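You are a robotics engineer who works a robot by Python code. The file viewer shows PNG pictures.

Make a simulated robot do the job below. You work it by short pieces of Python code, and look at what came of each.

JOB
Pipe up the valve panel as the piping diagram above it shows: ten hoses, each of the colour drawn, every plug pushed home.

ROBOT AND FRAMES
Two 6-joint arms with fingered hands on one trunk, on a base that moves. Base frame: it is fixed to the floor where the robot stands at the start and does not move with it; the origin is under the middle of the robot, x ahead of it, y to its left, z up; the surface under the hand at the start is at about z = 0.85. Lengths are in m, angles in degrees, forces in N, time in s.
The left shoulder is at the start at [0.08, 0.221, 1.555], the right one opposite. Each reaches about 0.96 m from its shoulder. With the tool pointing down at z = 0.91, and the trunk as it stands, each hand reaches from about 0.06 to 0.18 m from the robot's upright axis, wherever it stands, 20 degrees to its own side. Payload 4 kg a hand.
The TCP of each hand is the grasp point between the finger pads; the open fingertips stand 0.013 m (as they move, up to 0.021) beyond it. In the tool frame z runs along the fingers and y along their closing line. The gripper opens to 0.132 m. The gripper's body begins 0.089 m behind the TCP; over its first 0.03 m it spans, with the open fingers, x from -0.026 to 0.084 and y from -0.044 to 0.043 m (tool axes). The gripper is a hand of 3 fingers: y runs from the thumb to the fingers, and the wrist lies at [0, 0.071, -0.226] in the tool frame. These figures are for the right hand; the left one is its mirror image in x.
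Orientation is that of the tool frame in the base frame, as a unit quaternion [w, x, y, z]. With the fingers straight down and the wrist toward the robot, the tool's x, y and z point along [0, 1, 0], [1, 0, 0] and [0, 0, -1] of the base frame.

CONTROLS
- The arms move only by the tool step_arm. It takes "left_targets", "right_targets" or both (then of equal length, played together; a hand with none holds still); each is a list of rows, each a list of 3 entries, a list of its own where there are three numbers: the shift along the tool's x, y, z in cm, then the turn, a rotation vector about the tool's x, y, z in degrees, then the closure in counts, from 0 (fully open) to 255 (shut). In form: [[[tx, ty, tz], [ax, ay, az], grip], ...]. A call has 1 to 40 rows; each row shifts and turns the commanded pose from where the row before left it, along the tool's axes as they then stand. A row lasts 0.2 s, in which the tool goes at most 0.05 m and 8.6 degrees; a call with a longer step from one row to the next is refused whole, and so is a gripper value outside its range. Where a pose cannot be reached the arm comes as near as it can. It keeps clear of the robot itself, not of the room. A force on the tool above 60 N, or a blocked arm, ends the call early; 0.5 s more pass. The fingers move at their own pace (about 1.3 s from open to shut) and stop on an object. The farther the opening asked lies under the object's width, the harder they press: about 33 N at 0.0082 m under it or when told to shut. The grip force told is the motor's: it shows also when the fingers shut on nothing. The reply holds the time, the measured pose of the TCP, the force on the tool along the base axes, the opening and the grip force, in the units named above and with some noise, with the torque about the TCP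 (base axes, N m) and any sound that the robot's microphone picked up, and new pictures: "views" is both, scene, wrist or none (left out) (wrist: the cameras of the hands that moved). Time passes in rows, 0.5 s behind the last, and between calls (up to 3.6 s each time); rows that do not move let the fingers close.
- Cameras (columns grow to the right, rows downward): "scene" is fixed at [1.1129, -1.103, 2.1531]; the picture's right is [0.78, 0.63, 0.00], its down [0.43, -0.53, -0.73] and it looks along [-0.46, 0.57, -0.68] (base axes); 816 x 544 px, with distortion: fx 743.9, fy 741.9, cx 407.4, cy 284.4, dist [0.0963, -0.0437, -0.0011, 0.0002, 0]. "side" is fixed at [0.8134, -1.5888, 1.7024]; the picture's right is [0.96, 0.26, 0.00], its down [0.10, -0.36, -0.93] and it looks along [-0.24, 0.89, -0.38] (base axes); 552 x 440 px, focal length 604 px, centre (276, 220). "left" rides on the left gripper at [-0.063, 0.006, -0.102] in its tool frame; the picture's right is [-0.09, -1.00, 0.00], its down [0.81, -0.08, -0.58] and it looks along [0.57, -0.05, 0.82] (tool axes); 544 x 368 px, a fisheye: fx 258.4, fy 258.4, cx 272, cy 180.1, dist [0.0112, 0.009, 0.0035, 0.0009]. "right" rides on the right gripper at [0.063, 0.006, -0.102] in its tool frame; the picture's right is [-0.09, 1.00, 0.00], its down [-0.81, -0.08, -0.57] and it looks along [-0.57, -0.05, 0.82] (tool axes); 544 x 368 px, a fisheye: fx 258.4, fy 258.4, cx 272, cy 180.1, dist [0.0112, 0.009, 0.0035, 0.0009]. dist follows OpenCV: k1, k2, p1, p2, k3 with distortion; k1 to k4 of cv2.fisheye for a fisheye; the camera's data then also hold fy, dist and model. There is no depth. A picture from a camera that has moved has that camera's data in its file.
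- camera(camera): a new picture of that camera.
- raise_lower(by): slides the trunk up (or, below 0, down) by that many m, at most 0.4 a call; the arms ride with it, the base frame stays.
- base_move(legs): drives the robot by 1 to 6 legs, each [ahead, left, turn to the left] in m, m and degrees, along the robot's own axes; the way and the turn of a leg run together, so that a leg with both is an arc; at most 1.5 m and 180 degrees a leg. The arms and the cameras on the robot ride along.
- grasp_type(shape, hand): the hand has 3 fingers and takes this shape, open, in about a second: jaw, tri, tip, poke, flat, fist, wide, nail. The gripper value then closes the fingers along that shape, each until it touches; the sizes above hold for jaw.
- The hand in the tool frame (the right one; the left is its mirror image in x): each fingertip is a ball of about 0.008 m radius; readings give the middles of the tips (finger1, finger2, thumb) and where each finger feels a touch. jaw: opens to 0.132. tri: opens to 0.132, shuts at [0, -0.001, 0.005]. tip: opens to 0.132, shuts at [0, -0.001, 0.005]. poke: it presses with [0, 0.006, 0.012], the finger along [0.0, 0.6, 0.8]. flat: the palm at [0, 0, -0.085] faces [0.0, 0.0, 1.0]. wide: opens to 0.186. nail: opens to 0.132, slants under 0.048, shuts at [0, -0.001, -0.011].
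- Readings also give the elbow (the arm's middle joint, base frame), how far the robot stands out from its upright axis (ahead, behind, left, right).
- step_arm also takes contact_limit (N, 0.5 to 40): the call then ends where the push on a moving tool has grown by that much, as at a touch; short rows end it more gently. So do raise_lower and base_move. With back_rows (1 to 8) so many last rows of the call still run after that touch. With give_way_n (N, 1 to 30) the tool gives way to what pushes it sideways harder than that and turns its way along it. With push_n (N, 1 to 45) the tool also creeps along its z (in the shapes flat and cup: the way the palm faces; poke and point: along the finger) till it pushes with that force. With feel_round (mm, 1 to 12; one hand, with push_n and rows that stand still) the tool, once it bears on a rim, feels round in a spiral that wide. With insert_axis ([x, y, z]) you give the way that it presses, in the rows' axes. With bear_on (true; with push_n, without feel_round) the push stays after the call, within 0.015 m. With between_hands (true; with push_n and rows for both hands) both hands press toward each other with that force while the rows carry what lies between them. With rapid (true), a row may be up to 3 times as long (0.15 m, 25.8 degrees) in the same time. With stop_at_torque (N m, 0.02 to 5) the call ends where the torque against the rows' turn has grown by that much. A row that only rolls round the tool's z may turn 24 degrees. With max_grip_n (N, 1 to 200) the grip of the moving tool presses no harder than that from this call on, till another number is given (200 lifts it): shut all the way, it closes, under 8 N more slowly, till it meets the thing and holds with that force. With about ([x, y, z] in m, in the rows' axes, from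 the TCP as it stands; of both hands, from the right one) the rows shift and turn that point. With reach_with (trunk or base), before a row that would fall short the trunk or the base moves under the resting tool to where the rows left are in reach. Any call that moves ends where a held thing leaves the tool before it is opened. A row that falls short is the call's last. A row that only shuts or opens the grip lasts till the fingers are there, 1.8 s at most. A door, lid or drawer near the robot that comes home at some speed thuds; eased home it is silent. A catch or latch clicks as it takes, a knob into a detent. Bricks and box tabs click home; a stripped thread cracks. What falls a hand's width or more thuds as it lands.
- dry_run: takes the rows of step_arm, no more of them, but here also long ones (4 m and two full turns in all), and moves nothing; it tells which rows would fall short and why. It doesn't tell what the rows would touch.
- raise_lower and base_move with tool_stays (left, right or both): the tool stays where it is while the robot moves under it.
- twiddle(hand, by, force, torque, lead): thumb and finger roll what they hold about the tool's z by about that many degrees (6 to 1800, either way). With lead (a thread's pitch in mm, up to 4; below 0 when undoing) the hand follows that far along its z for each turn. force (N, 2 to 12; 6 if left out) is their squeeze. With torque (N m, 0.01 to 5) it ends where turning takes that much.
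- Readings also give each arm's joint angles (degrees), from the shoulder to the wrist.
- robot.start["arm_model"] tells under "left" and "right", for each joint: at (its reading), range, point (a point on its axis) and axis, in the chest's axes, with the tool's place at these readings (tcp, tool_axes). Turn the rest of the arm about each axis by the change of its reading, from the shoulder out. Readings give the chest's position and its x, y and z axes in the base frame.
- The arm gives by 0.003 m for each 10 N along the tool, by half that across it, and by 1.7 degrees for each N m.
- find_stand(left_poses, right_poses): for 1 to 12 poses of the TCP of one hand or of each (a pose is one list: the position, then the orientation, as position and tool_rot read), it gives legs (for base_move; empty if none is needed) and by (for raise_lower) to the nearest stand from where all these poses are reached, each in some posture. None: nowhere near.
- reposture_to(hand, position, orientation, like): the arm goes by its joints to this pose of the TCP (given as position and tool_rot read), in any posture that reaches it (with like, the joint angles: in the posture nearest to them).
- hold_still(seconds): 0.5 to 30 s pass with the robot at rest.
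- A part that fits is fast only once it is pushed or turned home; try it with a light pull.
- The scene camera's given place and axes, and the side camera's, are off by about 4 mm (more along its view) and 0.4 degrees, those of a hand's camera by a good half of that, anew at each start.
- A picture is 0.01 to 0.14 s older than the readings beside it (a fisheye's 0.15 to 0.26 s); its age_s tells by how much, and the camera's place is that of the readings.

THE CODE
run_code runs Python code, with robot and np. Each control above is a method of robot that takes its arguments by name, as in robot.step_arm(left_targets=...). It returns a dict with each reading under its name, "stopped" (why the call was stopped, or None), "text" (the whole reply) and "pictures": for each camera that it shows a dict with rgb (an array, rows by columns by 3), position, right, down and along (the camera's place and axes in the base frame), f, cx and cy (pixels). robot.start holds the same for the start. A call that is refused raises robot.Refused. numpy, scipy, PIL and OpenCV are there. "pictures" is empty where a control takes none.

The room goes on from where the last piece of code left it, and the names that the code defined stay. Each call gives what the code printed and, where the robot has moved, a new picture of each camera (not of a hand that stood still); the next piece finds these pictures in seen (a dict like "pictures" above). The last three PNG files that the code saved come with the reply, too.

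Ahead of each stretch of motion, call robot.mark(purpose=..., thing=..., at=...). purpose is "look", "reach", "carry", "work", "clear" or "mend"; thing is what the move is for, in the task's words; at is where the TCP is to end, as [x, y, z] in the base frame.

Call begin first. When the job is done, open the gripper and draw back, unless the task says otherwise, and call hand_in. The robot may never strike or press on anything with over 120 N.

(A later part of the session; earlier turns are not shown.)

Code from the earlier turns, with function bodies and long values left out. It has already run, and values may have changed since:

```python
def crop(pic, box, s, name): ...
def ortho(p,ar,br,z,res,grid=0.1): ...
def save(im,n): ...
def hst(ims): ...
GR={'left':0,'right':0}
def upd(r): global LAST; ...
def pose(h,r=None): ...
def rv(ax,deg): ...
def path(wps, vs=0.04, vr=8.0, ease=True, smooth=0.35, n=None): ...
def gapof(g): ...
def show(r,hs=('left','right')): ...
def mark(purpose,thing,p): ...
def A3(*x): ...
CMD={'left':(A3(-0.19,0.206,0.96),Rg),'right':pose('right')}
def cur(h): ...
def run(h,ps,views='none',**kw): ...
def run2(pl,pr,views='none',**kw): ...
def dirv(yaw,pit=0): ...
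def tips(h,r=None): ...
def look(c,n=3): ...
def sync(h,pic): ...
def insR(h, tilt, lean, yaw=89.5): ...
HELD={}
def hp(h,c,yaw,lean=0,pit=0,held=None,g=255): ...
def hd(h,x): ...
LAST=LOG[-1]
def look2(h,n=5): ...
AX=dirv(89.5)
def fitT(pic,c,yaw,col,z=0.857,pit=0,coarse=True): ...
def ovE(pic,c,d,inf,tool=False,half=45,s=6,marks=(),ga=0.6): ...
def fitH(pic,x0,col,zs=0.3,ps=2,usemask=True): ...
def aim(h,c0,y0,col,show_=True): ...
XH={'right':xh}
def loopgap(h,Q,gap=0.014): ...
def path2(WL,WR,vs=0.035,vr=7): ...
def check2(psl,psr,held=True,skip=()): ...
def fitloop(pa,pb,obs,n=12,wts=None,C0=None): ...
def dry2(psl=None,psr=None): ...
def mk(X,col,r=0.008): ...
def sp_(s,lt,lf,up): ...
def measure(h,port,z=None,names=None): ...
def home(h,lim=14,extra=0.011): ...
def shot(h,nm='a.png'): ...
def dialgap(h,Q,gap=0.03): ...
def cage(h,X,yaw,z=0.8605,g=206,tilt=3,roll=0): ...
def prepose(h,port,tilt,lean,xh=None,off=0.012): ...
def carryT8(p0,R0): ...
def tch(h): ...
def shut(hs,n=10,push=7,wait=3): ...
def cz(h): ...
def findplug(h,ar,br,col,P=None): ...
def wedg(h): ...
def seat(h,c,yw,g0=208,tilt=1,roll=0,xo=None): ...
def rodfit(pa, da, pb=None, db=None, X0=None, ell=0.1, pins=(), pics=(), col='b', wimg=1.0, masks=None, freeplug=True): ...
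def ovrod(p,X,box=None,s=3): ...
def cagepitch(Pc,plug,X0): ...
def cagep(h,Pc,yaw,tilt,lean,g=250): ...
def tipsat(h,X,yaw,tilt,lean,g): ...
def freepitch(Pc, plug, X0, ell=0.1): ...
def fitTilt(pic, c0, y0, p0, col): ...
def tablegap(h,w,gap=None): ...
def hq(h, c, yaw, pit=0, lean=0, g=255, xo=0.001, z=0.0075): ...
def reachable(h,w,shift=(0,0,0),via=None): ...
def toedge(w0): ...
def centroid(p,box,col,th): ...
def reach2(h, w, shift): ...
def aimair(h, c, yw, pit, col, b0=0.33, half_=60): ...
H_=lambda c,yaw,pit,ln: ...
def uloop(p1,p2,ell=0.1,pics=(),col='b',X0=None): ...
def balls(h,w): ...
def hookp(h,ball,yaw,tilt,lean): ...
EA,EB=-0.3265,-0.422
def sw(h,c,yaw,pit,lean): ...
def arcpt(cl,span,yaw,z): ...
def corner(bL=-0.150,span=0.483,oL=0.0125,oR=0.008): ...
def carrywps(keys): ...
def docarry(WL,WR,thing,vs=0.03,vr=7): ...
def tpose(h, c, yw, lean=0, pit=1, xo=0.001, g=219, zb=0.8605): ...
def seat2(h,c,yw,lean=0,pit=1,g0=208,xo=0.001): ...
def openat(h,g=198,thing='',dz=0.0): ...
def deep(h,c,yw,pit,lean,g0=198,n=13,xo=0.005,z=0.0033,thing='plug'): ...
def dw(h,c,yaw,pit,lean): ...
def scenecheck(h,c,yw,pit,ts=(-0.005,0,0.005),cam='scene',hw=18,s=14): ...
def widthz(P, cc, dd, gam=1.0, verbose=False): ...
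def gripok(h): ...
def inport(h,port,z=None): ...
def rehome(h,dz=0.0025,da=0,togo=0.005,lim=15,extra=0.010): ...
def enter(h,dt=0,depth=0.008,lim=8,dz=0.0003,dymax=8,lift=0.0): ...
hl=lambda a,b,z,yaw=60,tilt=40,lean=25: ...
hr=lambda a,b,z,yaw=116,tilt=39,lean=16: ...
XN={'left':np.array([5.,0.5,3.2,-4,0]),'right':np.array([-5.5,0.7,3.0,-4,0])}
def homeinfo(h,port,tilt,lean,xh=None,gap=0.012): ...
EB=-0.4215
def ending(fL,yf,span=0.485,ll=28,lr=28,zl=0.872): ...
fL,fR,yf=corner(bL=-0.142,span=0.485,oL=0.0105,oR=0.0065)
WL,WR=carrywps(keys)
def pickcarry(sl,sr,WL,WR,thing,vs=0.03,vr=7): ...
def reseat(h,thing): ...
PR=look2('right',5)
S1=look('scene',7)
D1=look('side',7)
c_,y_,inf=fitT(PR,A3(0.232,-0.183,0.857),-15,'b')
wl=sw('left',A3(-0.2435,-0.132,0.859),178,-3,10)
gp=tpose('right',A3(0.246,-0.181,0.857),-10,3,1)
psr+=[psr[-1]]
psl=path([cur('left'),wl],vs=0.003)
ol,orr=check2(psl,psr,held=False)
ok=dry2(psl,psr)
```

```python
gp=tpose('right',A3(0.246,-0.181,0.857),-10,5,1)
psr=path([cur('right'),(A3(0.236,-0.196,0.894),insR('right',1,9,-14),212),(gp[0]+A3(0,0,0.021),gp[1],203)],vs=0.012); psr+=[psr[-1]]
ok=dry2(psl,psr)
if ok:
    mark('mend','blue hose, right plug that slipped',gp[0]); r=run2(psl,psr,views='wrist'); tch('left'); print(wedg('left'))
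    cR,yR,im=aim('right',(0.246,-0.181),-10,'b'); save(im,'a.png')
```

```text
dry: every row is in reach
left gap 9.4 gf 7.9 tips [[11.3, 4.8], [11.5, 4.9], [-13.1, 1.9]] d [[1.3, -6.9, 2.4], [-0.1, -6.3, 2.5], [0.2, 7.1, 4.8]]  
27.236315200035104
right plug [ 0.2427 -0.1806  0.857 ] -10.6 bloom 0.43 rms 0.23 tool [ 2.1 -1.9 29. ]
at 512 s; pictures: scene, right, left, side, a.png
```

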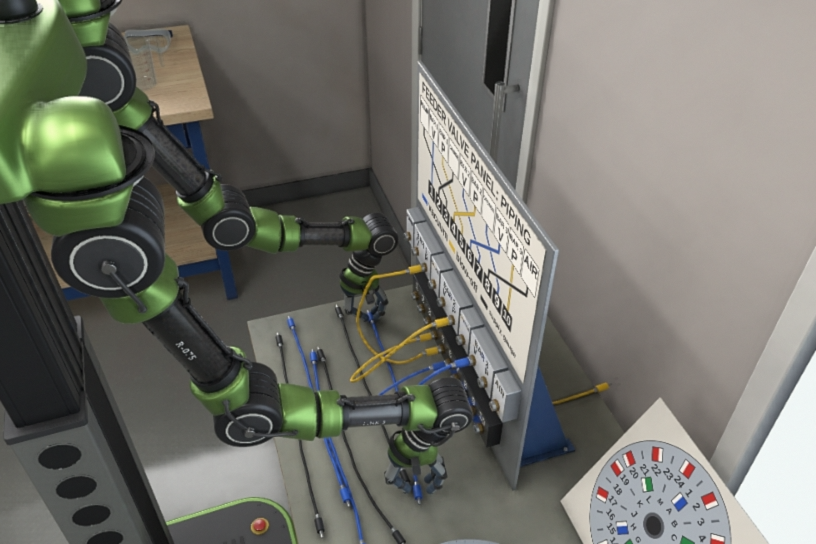

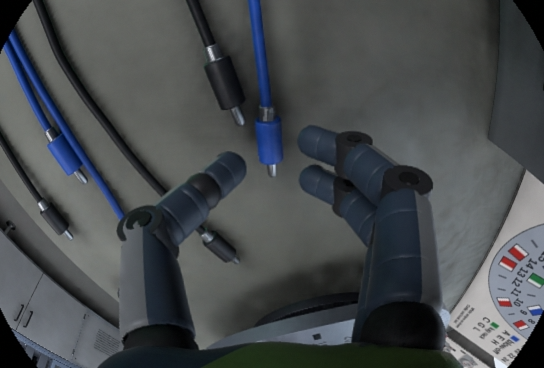

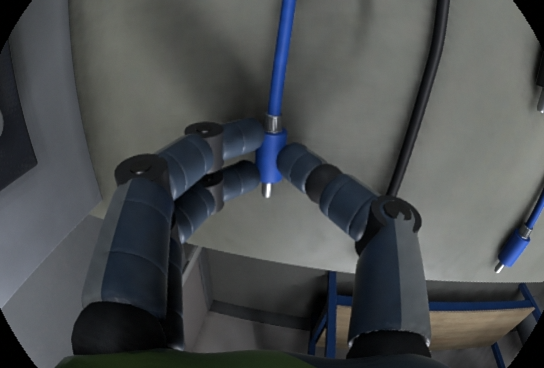

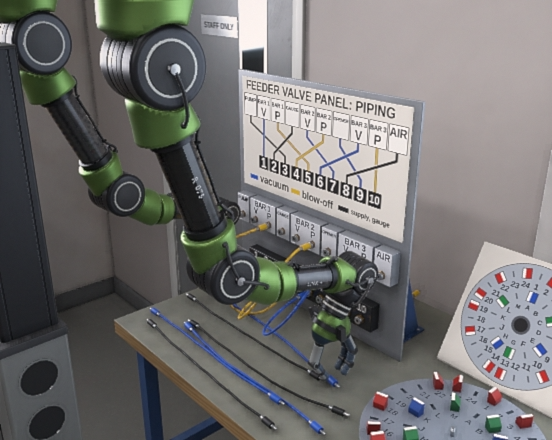

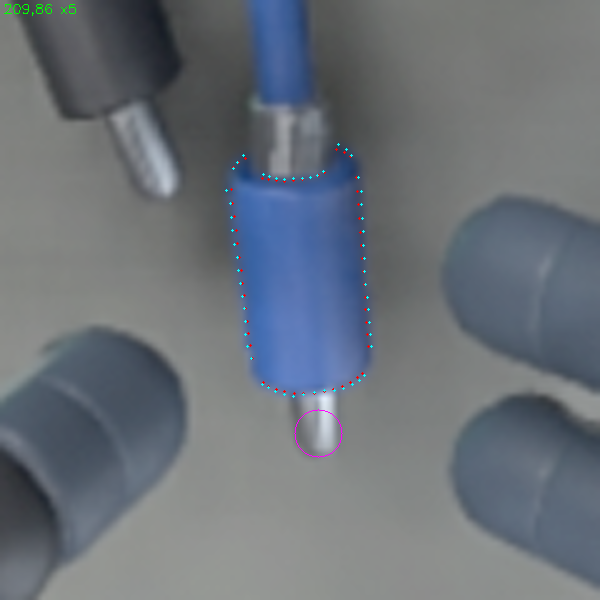

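```python
sr=seat2('right',cR,yR,3.5,1,g0=207,xo=0.0018)
keys=[((-0.246,-0.132,0.860,177,-3,10),(-6.8,0.484,0.880,-11,3,8)),
      ((-0.264,-0.134,0.864,171,-3,11),(-14.5,0.483,0.900,-17,2,14)),
      ((-0.300,-0.139,0.869,158,2,19),(-24,0.483,0.906,-25,9,21))]+ending(fL,yf,0.486,zl=0.868)
WL,WR=carrywps(keys)
pl,pr=path2([cur('left')]+WL,[sr[-1][:2]+(255,)]+WR,vs=0.035,vr=7.5)
ol,orr=check2([cur('left')]*len(sr)+pl,sr+pr); ok=dry2([cur('left')]*len(sr)+pl,sr+pr)
if ok and loopgap('right',orr['Q'])[0]>-0.006 and orr['margin']>0.5:
    h='right'; mark('mend','blue hose, right plug',sr[-1][0]); r=run(h,sr); r=shut((h,),n=6.5,push=5,wait=2); tch(h); print(wedg(h),tips(h)[:,2])
    if gripok(h) and gripok('left'): r=docarry(WL,WR,'blue hose',0.035,7.5)
```

```text
left n 18 ikerr 0.0000 margin 12.3@6 [   3.   18.   55.   -2. -103.  -10.] maxstep 6 clear 0.015 wrist-T1@5 end [ 19.   9.  66.  -9. -83. -54.]
right n 18 ikerr 0.0000 margin 2.7@0 [   5.   12.   65.    3. -112.    6.] maxstep 11 clear 0.030 wrist-T10@3 end [-61. -23.  98.  12. -72.  94.]
arms ((np.float64(0.132), 'elbow', 'wrist'), 15) loops (-0.0, 'cam', 'h3', 5, array([-0.174, -0.167,  0.991])) (-0.002, 'cam', 'h8', 6, array([ 0.129, -0.209,  0.99 ]))
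span [0.49  0.488 0.483 0.485 0.484 0.484] max 0.490
left row max 1.1 cm 5.2 deg; right row max 3.2 cm 4.2 deg; 
dry: every row is in reach
right gap 12.8 gf 6.5 tips [[12.2, 4.5], [13.2, 5.0], [-14.0, 2.4]] d [[-1.3, -5.9, 0.4], [0.2, -7.4, 0.6], [1.1, 5.1, 3.4]]  
18.973530745427478 [0.8614 0.8615 0.8623]
left p [-0.3219 -0.1466  0.8743] F [-0.3306  0.1438 -0.3   ] M [ 0.0163 -0.0252  0.01  ] gap 0.0095 gf 8.2 q [ 13.6   5.   73.5 -13.1 -86.  -43.6]
right p [ 0.0813 -0.4027  0.9021] F [ 0.9676 -0.2092 -0.8   ] M [-0.0331  0.0144  0.    ] gap 0.0001 gf 3.0 q [-49.7 -21.  102.8  12.9 -91.2  83.7]
t 517.8 chest [-0.0067 -0.6453  1.5848] {'stopped': 'stopped in row 13 (right hand): the held thing left the tool; the commanded pose is now the measured one', 'left_touch': [[-0.0118, 0.0039, 0.0065], [0.0115, 0.0047, 0.007], [-0.0001, -0.0061, 0.0057]], "left joints allow a turn about the tool's z of": [100.0, -230.0], "right joints allow a turn about the tool's z of": [70.0, -40.0], 'stopped in row 13 (right hand)': 'the held thing left the tool; the commanded pose is now the measured one'}
left gap 9.5 gf 8.2 tips [[10.4, 4.3], [11.5, 4.9], [-13.1, 1.9]] d [[1.1, -6.5, 2.2], [-0.8, -6.8, 2.1], [0.0, 7.0, 3.8]]  stopped in row 13 (right hand): the held thing left the tool; the commanded pose is now the measured one
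right gap 0.1 gf 3.0 tips [[5.7, 5.9], [8.2, 4.7], [-8.2, 4.1]] d [None, None, None]  stopped in row 13 (right hand): the held thing left the tool; the commanded pose is now the measured one
23.2130447108841 99
at 518 s; pictures: scene, right, left, side
```

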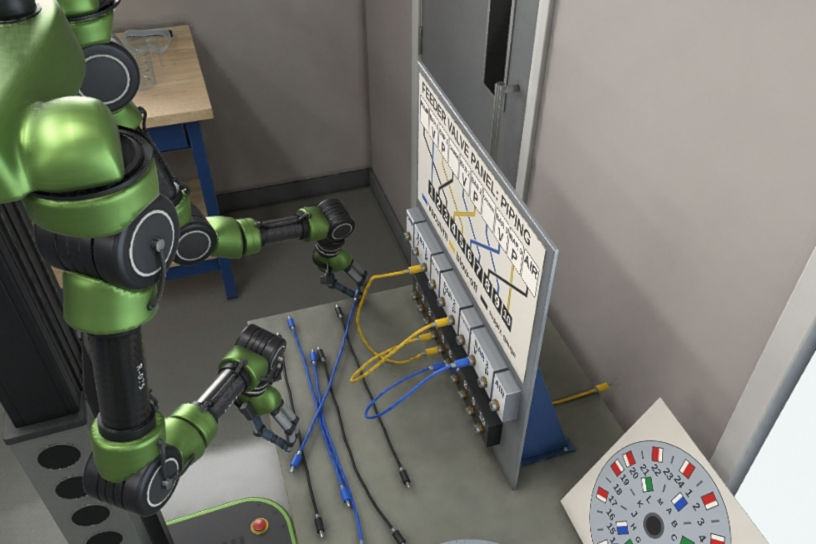

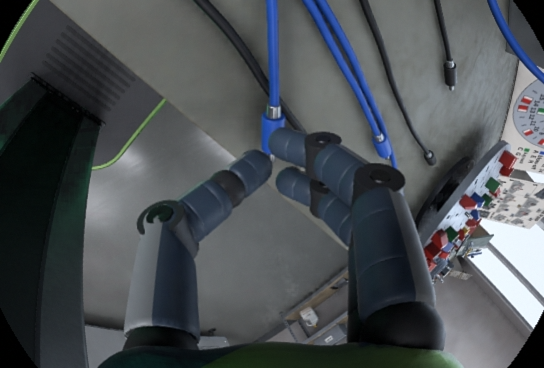

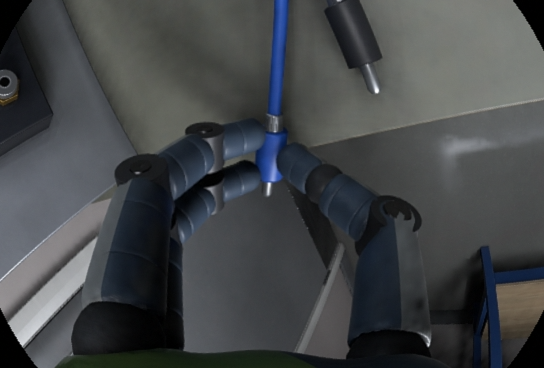

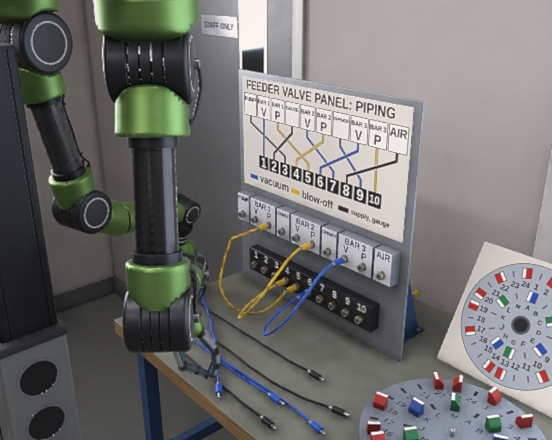

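```python
PR=look2('right',5); sync('right',PR); S1=look('scene',7); D1=look('side',7)
save(hst([ortho(PR,(-0.02,0.18),(-0.45,-0.30),0.857,0.0003,0.02),ortho(S1,(-0.02,0.18),(-0.45,-0.30),0.857,0.0003,0.02)]),'a.png')
c_,y_,inf=fitT(PR,A3(0.093,-0.388,0.857),-33,'b'); print(c_,y_,inf['bloom'],inf['rms']); cLn=pose('left')[0]+pose('left')[1]@A3(0.001,-0.001,0.0085); print(cLn,np.linalg.norm(cLn-c_))
save(ovE(PR,c_,dirv(y_),inf,half=50,s=6),'b.png')
```

```text
[ 0.1025 -0.3904  0.857 ] -35.58353697000594 1.53 0.4
[-0.3218 -0.1434  0.8663] 0.4910937885512663
at 518 s; pictures: a.png, b.png
```

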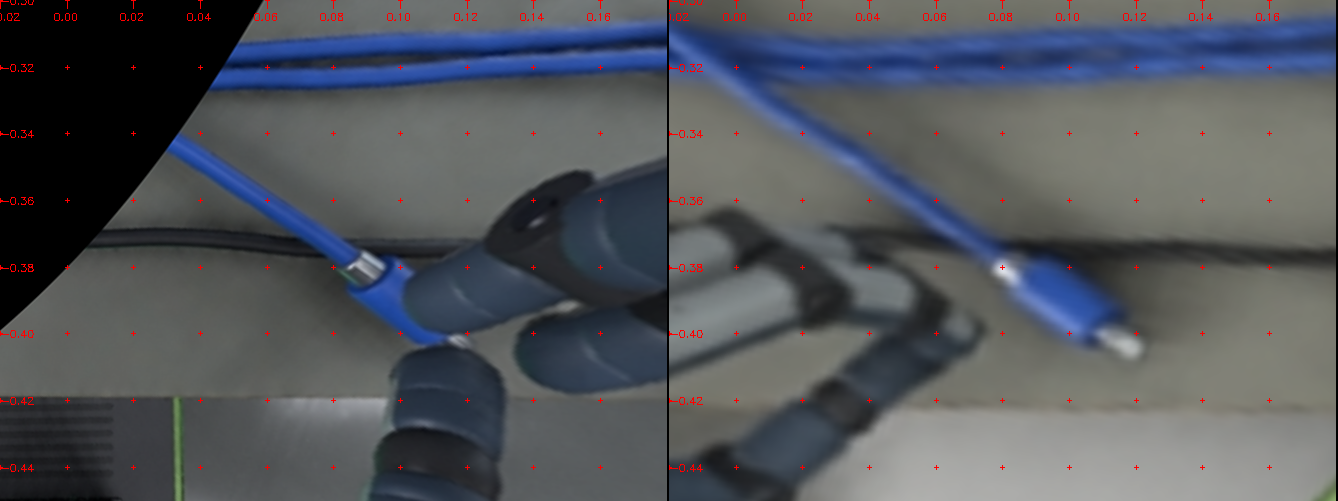

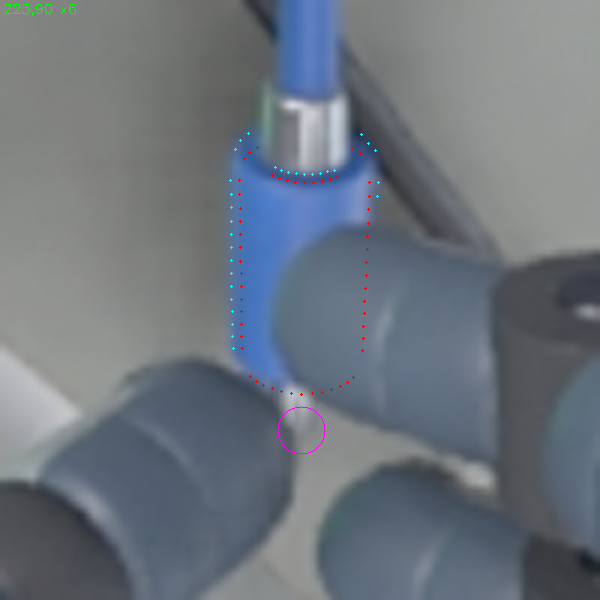

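```python
def cg(h,c,yw,lean,g,zb=None,zt=0.0075,xo=0.004,dy=0.0):
    # loose cage: the plug (at c) lies at the fingers' side; zb: height of the lowest tip, else the plug lies zt deep
    R=hq(h,c,yw,0,lean)[1]; sx=1 if h=='left' else -1; e=gapof(g)/2+0.0075
    if zb is None: return (np.array(c)-R@A3(sx*xo,-0.0005+dy,zt),R,g)
    p=np.array(c,float)-R@A3(sx*xo,-0.0005+dy,0.0045); B=p+np.array([[0.012,e,0.005],[-0.012,e,0.005],[0,-e,0.0037]])@R.T
    return (p+A3(0,0,zb-B[:,2].min()),R,g)
def tipgap(h,w):
    e=max(gapof(w[2]),0.012)/2+0.0075; B=w[0]+np.array([[0.012,e,0.005],[-0.012,e,0.005],[0,-e,0.0037]])@w[1].T
    return np.round(np.linalg.norm(np.maximum(0,np.c_[EA-B[:,0],EB-B[:,1],B[:,2]-0.85]),axis=1)*1000,1)
fL,fR,yf=corner(bL=-0.142,span=0.4885,oL=0.0105,oR=0.006); print(fR,yf)
c0=A3(0.101,-0.391,0.857); w0=cg('right',c0,-35,12,208,0.8622)
WR=[(w0[0]+A3(0,0,0.016),rv(dirv(-35),3)@w0[1],206),w0,cg('right',A3(0.094,-0.397,0.857),-34,12,221,0.8618),cg('right',A3(0.073,-0.417,0.857),-35,14,222,0.8612),cg('right',fR,yf,28,220,zt=0.0065,dy=0.002)]
ps1=path([cur('right')]+WR[:2],vs=0.012,vr=6); ps2=path(WR[1:],vs=0.007,vr=4)
eL=sw('left',fL+A3(0,0,0.002),180+yf,-1,28)
pl2=path([cur('left'),sw('left',A3(-0.3305,-0.143,0.863),147,2,27),eL],n=len(ps2))
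ol,orr=check2([cur('left')]*len(ps1)+pl2,ps1+ps2,held=False); ok=dry2([cur('left')]*len(ps1)+pl2,ps1+ps2); print(np.round(orr['m'])); print([tipgap('right',w).tolist() for w in ps2])
print([round(float(np.linalg.norm(a[0]+a[1]@A3(0.001,-0.001,0.0085)-(b[0]+b[1]@A3(-0.004,0,0.007)))),4) for a,b in zip(pl2,ps2)])
```

```text
[ 0.0594 -0.4275  0.857 ] -35.763591643461815
left n 17 ikerr 0.0000 margin 29.2@0 [ 13.   6.  72. -13. -86. -43.] maxstep 1 clear 0.082 hand-table@9 end [ 18.   9.  66.  -9. -83. -53.]
right n 17 ikerr 0.0000 margin 24.1@0 [-47. -21. 103.  14. -91.  81.] maxstep 8 clear 0.082 hand-table@16 end [-60. -22.  97.  13. -73.  93.]
arms ((np.float64(0.152), 'elbow', 'wrist'), 0) loops (0.094, 'cam', 'h3', 0, array([-0.171, -0.177,  0.966])) (0.105, 'cam', 'h6', 5, array([ 0.006, -0.24 ,  0.959]))
left row max 0.3 cm 0.8 deg; right row max 1.1 cm 5.3 deg; 
dry: every row is in reach
[24. 25. 25. 25. 25. 25. 25. 26. 27. 28. 29. 31. 33. 37. 40. 41. 42.]
[[18.6, 18.6, 12.1], [17.7, 17.7, 11.9], [17.4, 17.4, 11.7], [17.5, 17.5, 11.5], [17.6, 17.6, 11.4], [17.6, 17.6, 11.8], [17.3, 17.3, 12.2], [16.7, 16.7, 12.9], [16.0, 16.0, 14.9], [15.6, 15.6, 16.8], [15.4, 15.4, 17.7]]
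[0.49, 0.49, 0.4901, 0.4903, 0.4903, 0.49, 0.4896, 0.4892, 0.4888, 0.4886, 0.4885]
at 518 s; pictures: scene, side
```

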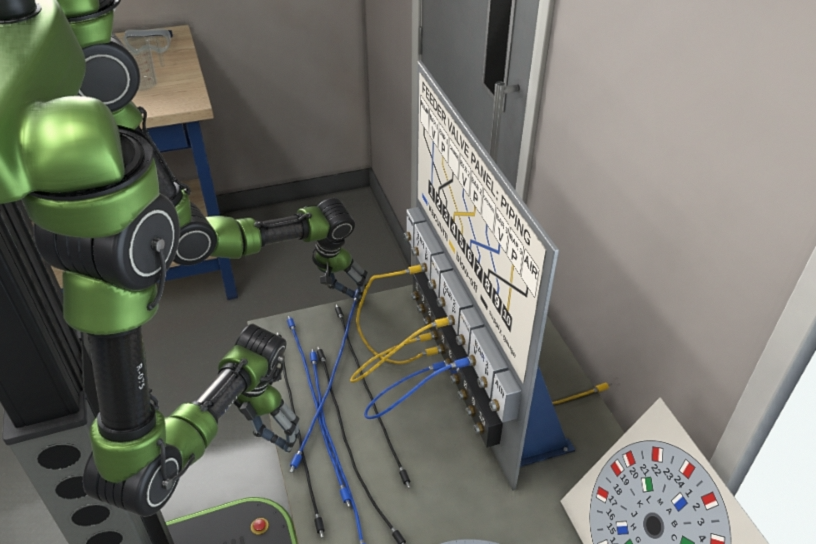

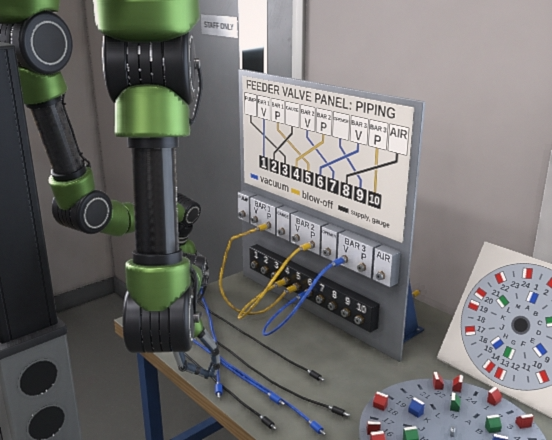

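```python
mark('mend','blue hose, right plug that slipped',w0[0]); r=run('right',ps1); print(r['right_contact_force'])
mark('carry','blue hose: slide its plugs onto the edges of the table',ps2[-1][0]); r=run2(pl2,ps2,views='wrist'); show(r); tch('left'); tch('right')
```

```text
[0.1, -0.8, -0.2]
left p [-0.3401 -0.1444  0.8672] F [-0.1625  0.2522  2.7   ] M [-0.0252 -0.0163 -0.02  ] gap 0.0095 gf 7.9 q [ 18.6   8.6  67.5  -9.7 -84.  -53.1]
right p [ 0.0548 -0.4281  0.8622] F [-0.5417  0.8406  1.8   ] M [ 0.0054 -0.0084 -0.03  ] gap 0.0169 gf 0.0 q [-60.7 -22.5  96.8  12.4 -73.1  93.6]
t 522.4 chest [-0.0065 -0.6458  1.5848] {'stopped': None, 'left_touch': [[-0.0115, 0.005, 0.0065], [0.0113, 0.0046, 0.0071], [-0.0001, -0.0059, 0.0066]], 'right_touch': [[0.013, 0.0112, 0.0083], None, None], "left joints allow a turn about the tool's z of": [90.0, -240.0], "right joints allow a turn about the tool's z of": [50.0, -80.0]}
left gap 9.5 gf 7.9 tips [[10.4, 4.3], [9.5, 6.0], [-12.1, 2.9]] d [[1.4, -5.4, 2.2], [-0.9, -4.9, 1.1], [0.7, 6.2, 3.7]]  
right gap 16.9 gf 0.0 tips [[17.2, 6.6], [16.8, 5.9], [-18.0, 4.2]] d [[1.4, -6.0, 1.7], None, None]
at 523 s; pictures: scene, right, left, side
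```

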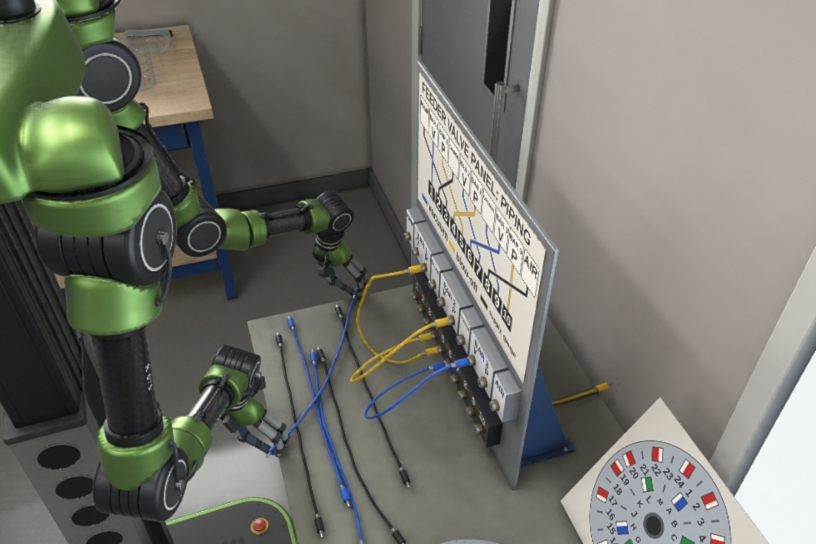

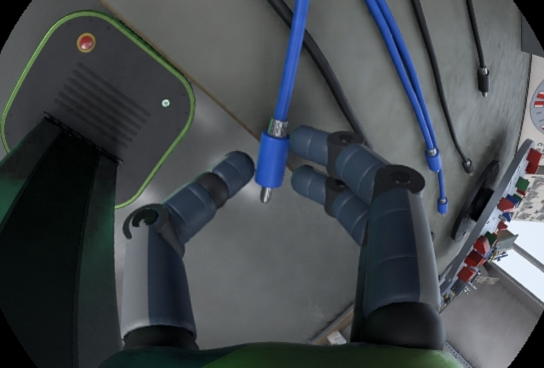

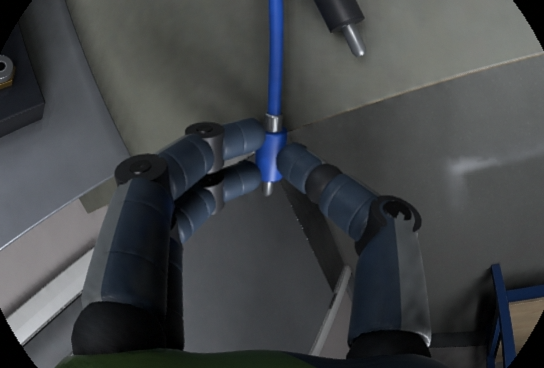

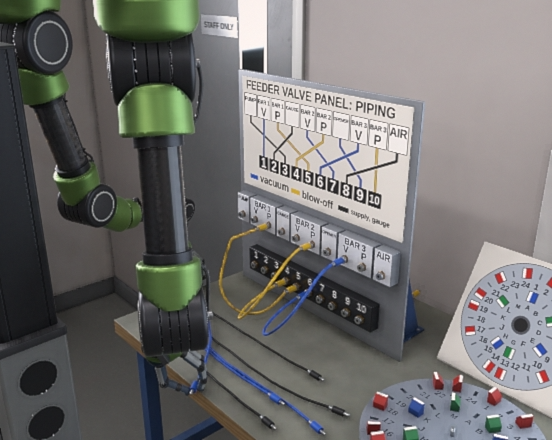

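```python
h='right'; c,yw,im=aim(h,(0.053,-0.425),-50,'b'); c2,yw2,pit2,im2=aimair(h,c,yw,-2,'b',b0=0.33); save(hst([im,im2]),'a.png')
PR=look2(h,5); save(ortho(PR,(-0.02,0.12),(-0.46,-0.36),0.857,0.0002,0.02),'b.png')
```

```text
right plug [ 0.0523 -0.4226  0.857 ] -51.6 bloom 0.02 rms 0.33 tool [ 3.  -0.1  5.2]
right tool [  2.5  -0.    6.2 -14.4  -5.9] [(np.float64(5.3), np.float64(0.18), 0.32), (np.float64(6.0), np.float64(0.29), 0.32), (np.float64(6.1), np.float64(0.32), 0.32), (np.float64(6.2), np.float64(0.32), 0.32)] plug [ 0.053  -0.4225  0.8562] yaw -51.1 pitch -1.5
at 523 s; pictures: a.png, b.png
```

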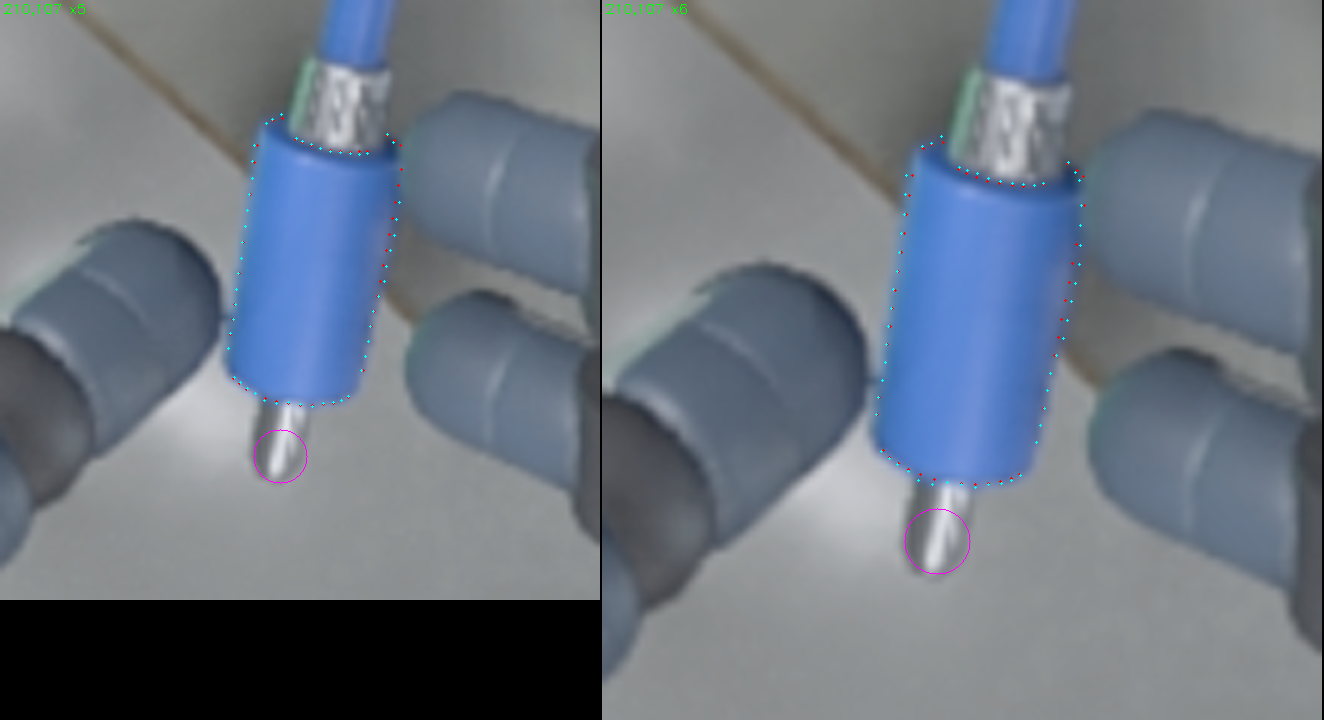

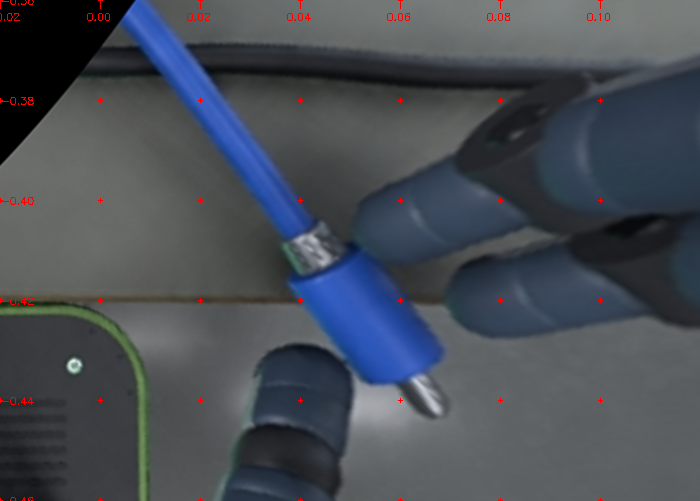

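```python
h='right'; ct=A3(0.0515,-0.4285,0.857); w=hq(h,ct,-42,1.5,29,217,0.005,0.0038); print(tipgap(h,w),tipgap(h,w[:2]+(255,)))
psR=path([cur(h),w],vs=0.004,vr=3,ease=False)+[w[:2]+(g,) for g in(222,228,255)]
if dry2(None,psR):
    mark('reach','blue hose, right plug: deep grip',w[0]); r=run(h,psR,max_grip_n=13,views='wrist'); tch(h); print(wedg(h),cz(h),r['right_contact_force']); tch('left')
    if gripok(h) and -14<wedg(h)<10:
        r=run('left',openat('left',198,'blue hose, left plug'),views='wrist'); tch(h)
```

```text
[14.4 15.  14.4] [12.5 13.3 12. ]
dry: every row is in reach
right gap 15.9 gf 12.2 tips [[14.8, 3.7], [11.9, 4.2], [-12.8, 2.5]] d [[-1.2, -5.2, 2.8], [1.1, -6.0, 1.1], [-1.7, 5.7, 2.6]]  
21.932224739464377 5.5 [0.6, -0.6, -1.5]
left gap 9.3 gf 7.3 tips [[9.9, 5.2], [9.5, 6.0], [-12.1, 2.9]] d [[-0.1, -5.5, 1.8], [-1.4, -4.4, 1.5], [0.3, 5.6, 3.1]]
at 524 s; pictures: scene, right, side
```

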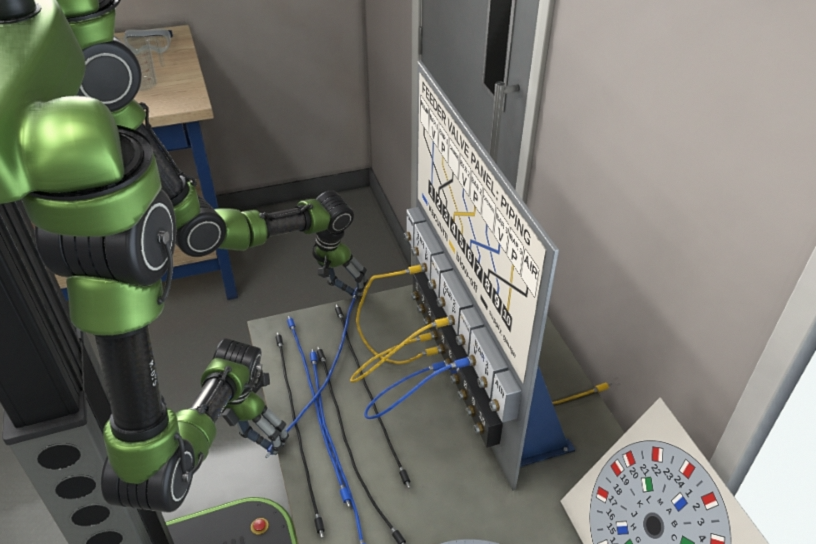

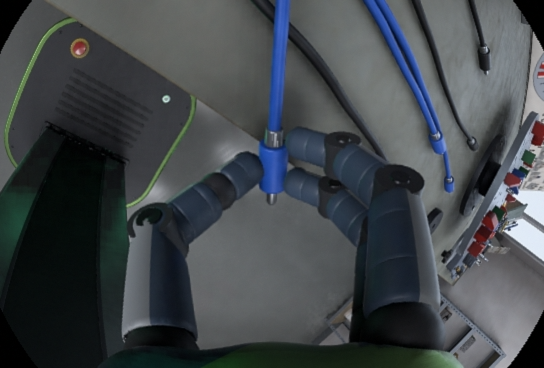

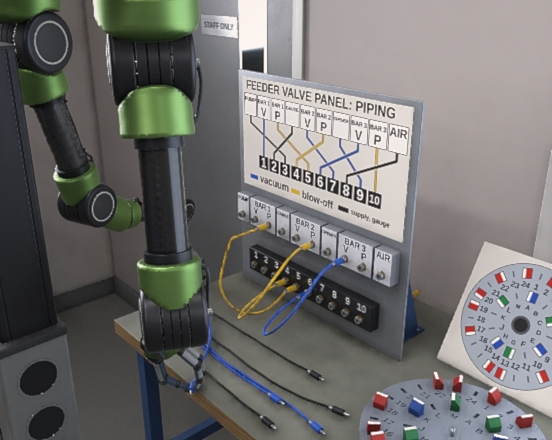

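```python
h='right'; r=upd(robot.hold_still(seconds=0.5)); tch(h); print(wedg(h),cz(h)); show(r,(h,))
Pg=look2(h,7)
for z0 in(3,5.5,8):
    xh,inf=fitH(Pg,[-1-0.6*(z0-3),0,z0,-8,0],'b',ps=8); print('in grip',np.round(xh,1),inf['bloom'],inf['rms'])
save(ovE(Pg,*hd(h,xh),inf,True,half=55,s=7),'b.png')
```

```text
right gap 15.2 gf 12.8 tips [[14.4, 5.2], [11.9, 4.2], [-12.8, 2.5]] d [[-1.1, -6.2, 0.7], [1.1, -6.0, 1.8], [-0.9, 6.3, 2.8]]  
17.766455570621254 5.625
right p [ 0.0475 -0.4269  0.8623] F [-0.1625  0.2522  0.3   ] M [-0.0192  0.0114 -0.04  ] gap 0.0152 gf 12.8 q [-61.9 -20.1  95.   11.4 -73.8 101.5]
t 524.9 chest [-0.0067 -0.6457  1.5848] {'stopped': None, 'left_mean force': [0.41, 0.1, 1.86], 'left_touch': [[-0.0119, 0.0051, 0.0074], [0.0109, 0.0047, 0.0072], [-0.0002, -0.0058, 0.0055]], 'right_mean force': [0.35, 0.3, 0.45], 'right_touch': [[0.0104, 0.0082, 0.0059], [-0.0108, 0.0059, 0.006], [-0.0011, -0.0065, 0.0053]]}
in grip [ 0.5 -0.2  3.  -6.8  3.4] -0.36 0.31
in grip [-1.2 -0.3  5.4 -6.7  2.7] -0.0 0.34
in grip [-2.8 -0.5  7.9 -6.6  2. ] 0.32 0.38
at 525 s; pictures: scene, side, b.png
```

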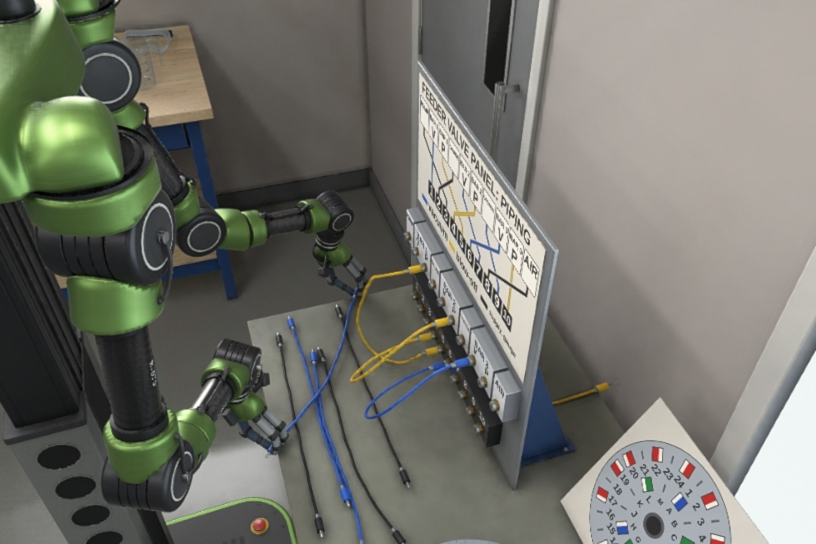

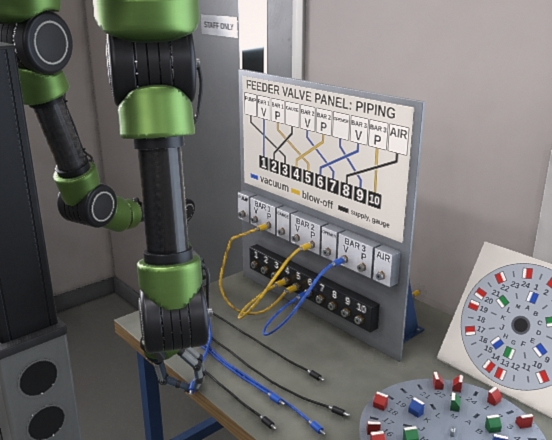

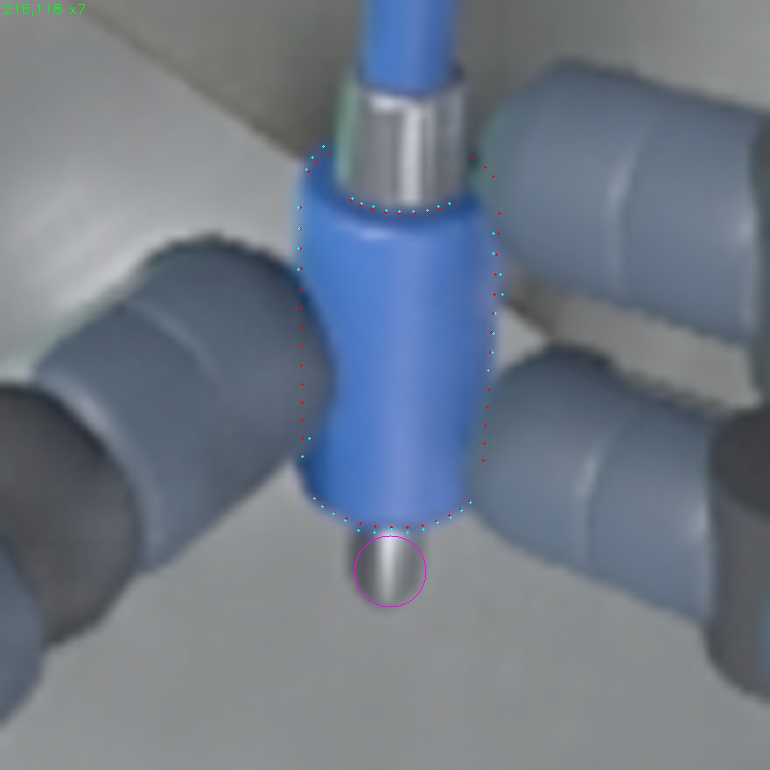

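```python
h='right'; sync(h,Pg); pt,Rt=Pg['tcp']; cR=pt+Rt@A3(-0.0025,-0.0004,0.0075); print(cR,CMD[h][0]-pt)
w=hq(h,cR+A3(-0.0012,-0.0016,0),-43,1.5,30,205,0.005,0.0036); print(tipgap(h,w),tipgap(h,w[:2]+(255,)),Rt.T@(w[0]-pt))
psR=[cur(h)[:2]+(212,),cur(h)[:2]+(200,),((CMD[h][0]+w[0])/2,w[1],200),w[:2]+(205,)]+[w[:2]+(g,) for g in(218,228,255)]
if dry2(None,psR):
    mark('mend','blue hose, right plug: deeper grip',w[0]); r=run(h,psR,max_grip_n=13,views='wrist'); tch(h); print(wedg(h),cz(h),r['right_contact_force'],pose(h)[0]-w[0]); tch('left')
    if gripok(h) and -14<wedg(h)<10:
        r=run('left',openat('left',198,'blue hose, left plug'),views='wrist'); tch(h)
```

```text
[ 0.0518 -0.4264  0.855 ] [0. 0. 0.]
[14.  14.6 15.5] [10.5 11.3 11.1] [ 0.0023 -0.0011  0.003 ]
dry: every row is in reach
right gap 15.2 gf 9.8 tips [[14.5, 4.9], [12.6, 3.8], [-12.8, 2.5]] d [[-3.6, -5.2, -1.8], [1.6, -5.9, -1.0], [-0.8, 5.1, -0.1]]  
-7.7399563070838315 2.675 [-0.6, -0.7, -0.3] [-0.0004  0.0011  0.0012]
left gap 9.3 gf 7.7 tips [[9.9, 5.2], [9.5, 6.0], [-12.1, 2.9]] d [[-0.1, -4.8, 2.2], [-1.1, -4.3, 0.8], [0.3, 6.4, 2.9]]  
right gap 13.0 gf 9.9 tips [[14.5, 4.9], [12.8, 4.8], [-12.8, 3.0]] d [[-2.7, -5.6, -2.5], [1.2, -6.3, -2.0], [-2.1, 6.3, 0.0]]
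at 531 s; pictures: scene, right, left, side
```

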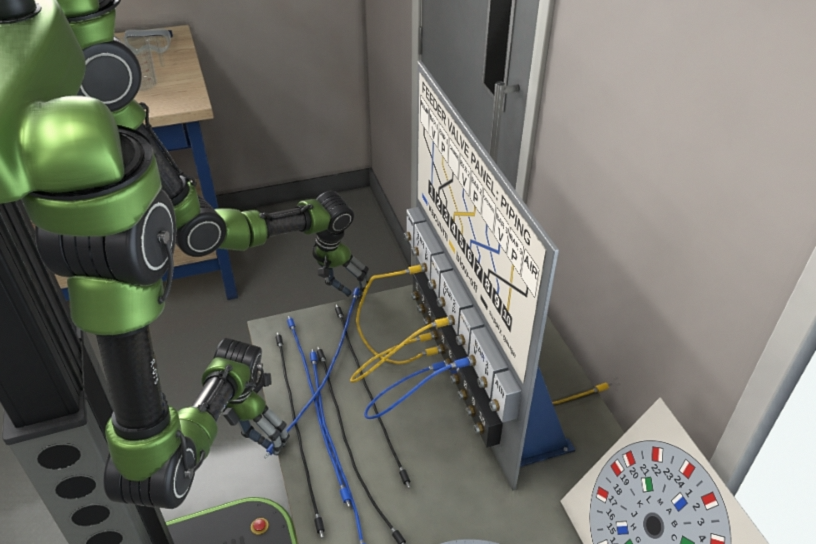

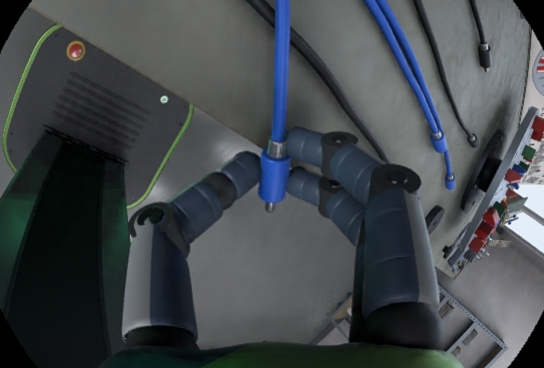

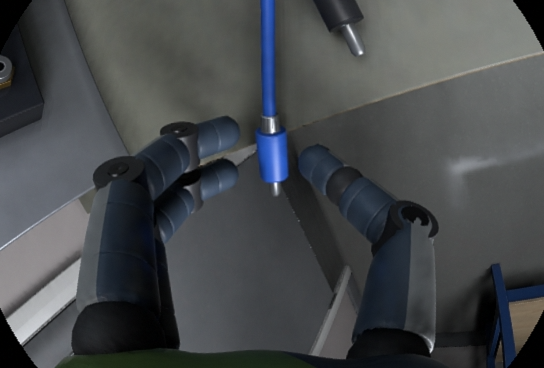

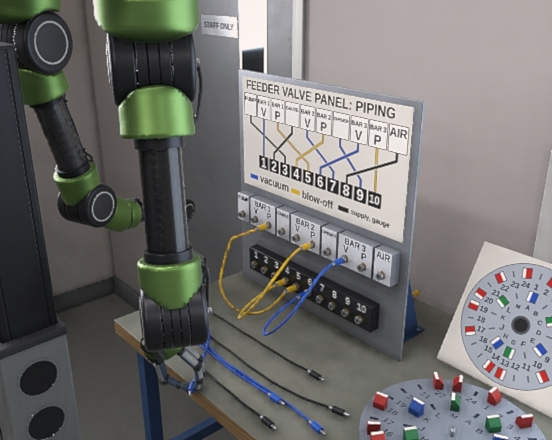

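```python
h='left'; cL,yL,im=aim(h,(-0.339,-0.141),150,'b'); c2,yw2,pit2,im2=aimair(h,cL,yL,-2,'b',b0=0.45); 
Pg=look2('right',7); xh,inf=fitH(Pg,[-5,0.5,2.3,-6,0],'b',ps=4); print(np.round(xh,1),inf['bloom'],inf['rms']); XH['right']=xh; XH['left']=XN['left'].copy()
save(hst([im,ovE(Pg,*hd('right',xh),inf,True,half=50,s=6)]),'a.png')
for h_ in XH: HELD[h_]=hd(h_,XH[h_])
preR=prepose('right','B7',4.5,9.5)
dwh=lambda h,c,yaw,pit,lean:hp(h,A3(*c),yaw,lean,pit)
WR=[dw('right',(0.072,-0.412,0.92),-30,8,27),dw('right',(0.115,-0.36,0.965),25,8,22),dw('right',(0.078,-0.285,0.965),84,8,13),dw('right',(0.069,-0.18,0.956),93,7,10.5),(preR[0]-0.025*AX+A3(0.002,0,0.003),preR[1],255),preR]
WL=[dw('left',(-0.325,-0.175,0.915),146,9,27),dw('left',(-0.275,-0.25,0.965),142,9,27),dw('left',(-0.235,-0.295,0.985),134,8,27),dw('left',(-0.205,-0.318,0.995),131,8,28),dw('left',(-0.19,-0.324,1.0),130,8,28),dw('left',(-0.188,-0.324,1.0),130,8,28)]
w=hq('left',cL+A3(0,0,0.0008),yL-2,-2,28,198,0.005,0.0038); print(tipgap('left',w),tipgap('left',w[:2]+(255,)))
psL=path([cur('left'),w],vs=0.005,vr=5,ease=False)+[w[:2]+(g,) for g in(214,228,255)]
pl,pr=path2([psL[-1]]+WL,[cur('right')]+WR,vs=0.032,vr=7.3)
ol,orr=check2(psL+pl,[cur('right')]*len(psL)+pr,skip=('B7',)); ok=dry2(psL+pl,[cur('right')]*len(psL)+pr); print(np.round(ol['m']),np.round(orr['m'])); print([loopgap('right',[q])[:3] for q in orr['Q'][-14:]])
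```

```text
left plug [-0.3375 -0.1412  0.857 ] 156.1 bloom 1.06 rms 0.69 tool [ 1.9 -2.2 10.9]
left tool [ -2.   -1.7   4.7 -10.2   3.5] [(np.float64(10.8), np.float64(1.39), 0.26), (np.float64(6.4), np.float64(0.77), 0.3), (np.float64(5.1), np.float64(0.58), 0.33), (np.float64(4.7), np.float64(0.52), 0.33)] plug [-0.3358 -0.1455  0.8627] yaw 152.1 pitch -8.6
[ -4.9   0.1   2.3 -10.2   3.1] 0.0 0.32
[19.3 18.2 14.4] [17.7 14.1 11.4]
left n 35 ikerr 0.0000 margin 15.8@34 [-10. -29. 124. -14. -99. -41.] maxstep 9 clear 0.074 hand-table@1 end [-10. -29. 124. -14. -99. -41.]
right n 35 ikerr 0.0000 margin 4.2@18 [ -33.  -24.  116.   -9. -111.   -3.] maxstep 10 clear 0.009 hand-T8@34 end [-21.  18.  67. -31. -87. -73.]
arms ((np.float64(0.123), 'elbow', 'wrist'), 6) loops (0.093, 'finger', 'h3', 14, array([-0.172, -0.175,  0.972])) (-0.006, 'finger', 'h6', 29, array([ 0.04 , -0.187,  1.032]))
span [0.484 0.483 0.473 0.451 0.433 0.413 0.387 0.356 0.325 0.301 0.313 0.348] max 0.484
left row max 2.6 cm 5.3 deg; right row max 3.1 cm 7.3 deg; 
dry: every row is in reach
[30. 30. 30. 30. 30. 29. 28. 27. 26. 24. 23. 22. 21. 21. 20. 19. 19. 19. 19. 18. 18. 18. 18. 18. 18. 18. 17. 18. 18. 17. 17. 16. 16. 16. 16.] [42. 42. 42. 42. 42. 38. 31. 23. 19. 15. 12. 10.  8.  7.  6.  5.  5.  4.  4.  4.  5.  6.  7.  8.  9. 10. 11. 12. 14. 16. 19. 22. 26. 27. 28.]
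[(0.074, 'tip', 'h8'), (0.069, 'tip', 'h8'), (0.064, 'tip', 'h8'), (0.058, 'tip', 'h8'), (0.05, 'finger', 'h6'), (0.037, 'finger', 'h6'), (0.016, 'finger', 'h6'), (-0.003, 'finger', 'h6'), (-0.006, 'finger', 'h6'), (-0.004, 'finger', 'h6'), (-0.001, 'hand', 'h6'), (0.005, 'hand', 'h6'), (0.007, 'hand', 'h8'), (0.008, 'hand', 'h8')]
at 531 s; pictures: scene, side, a.png
```

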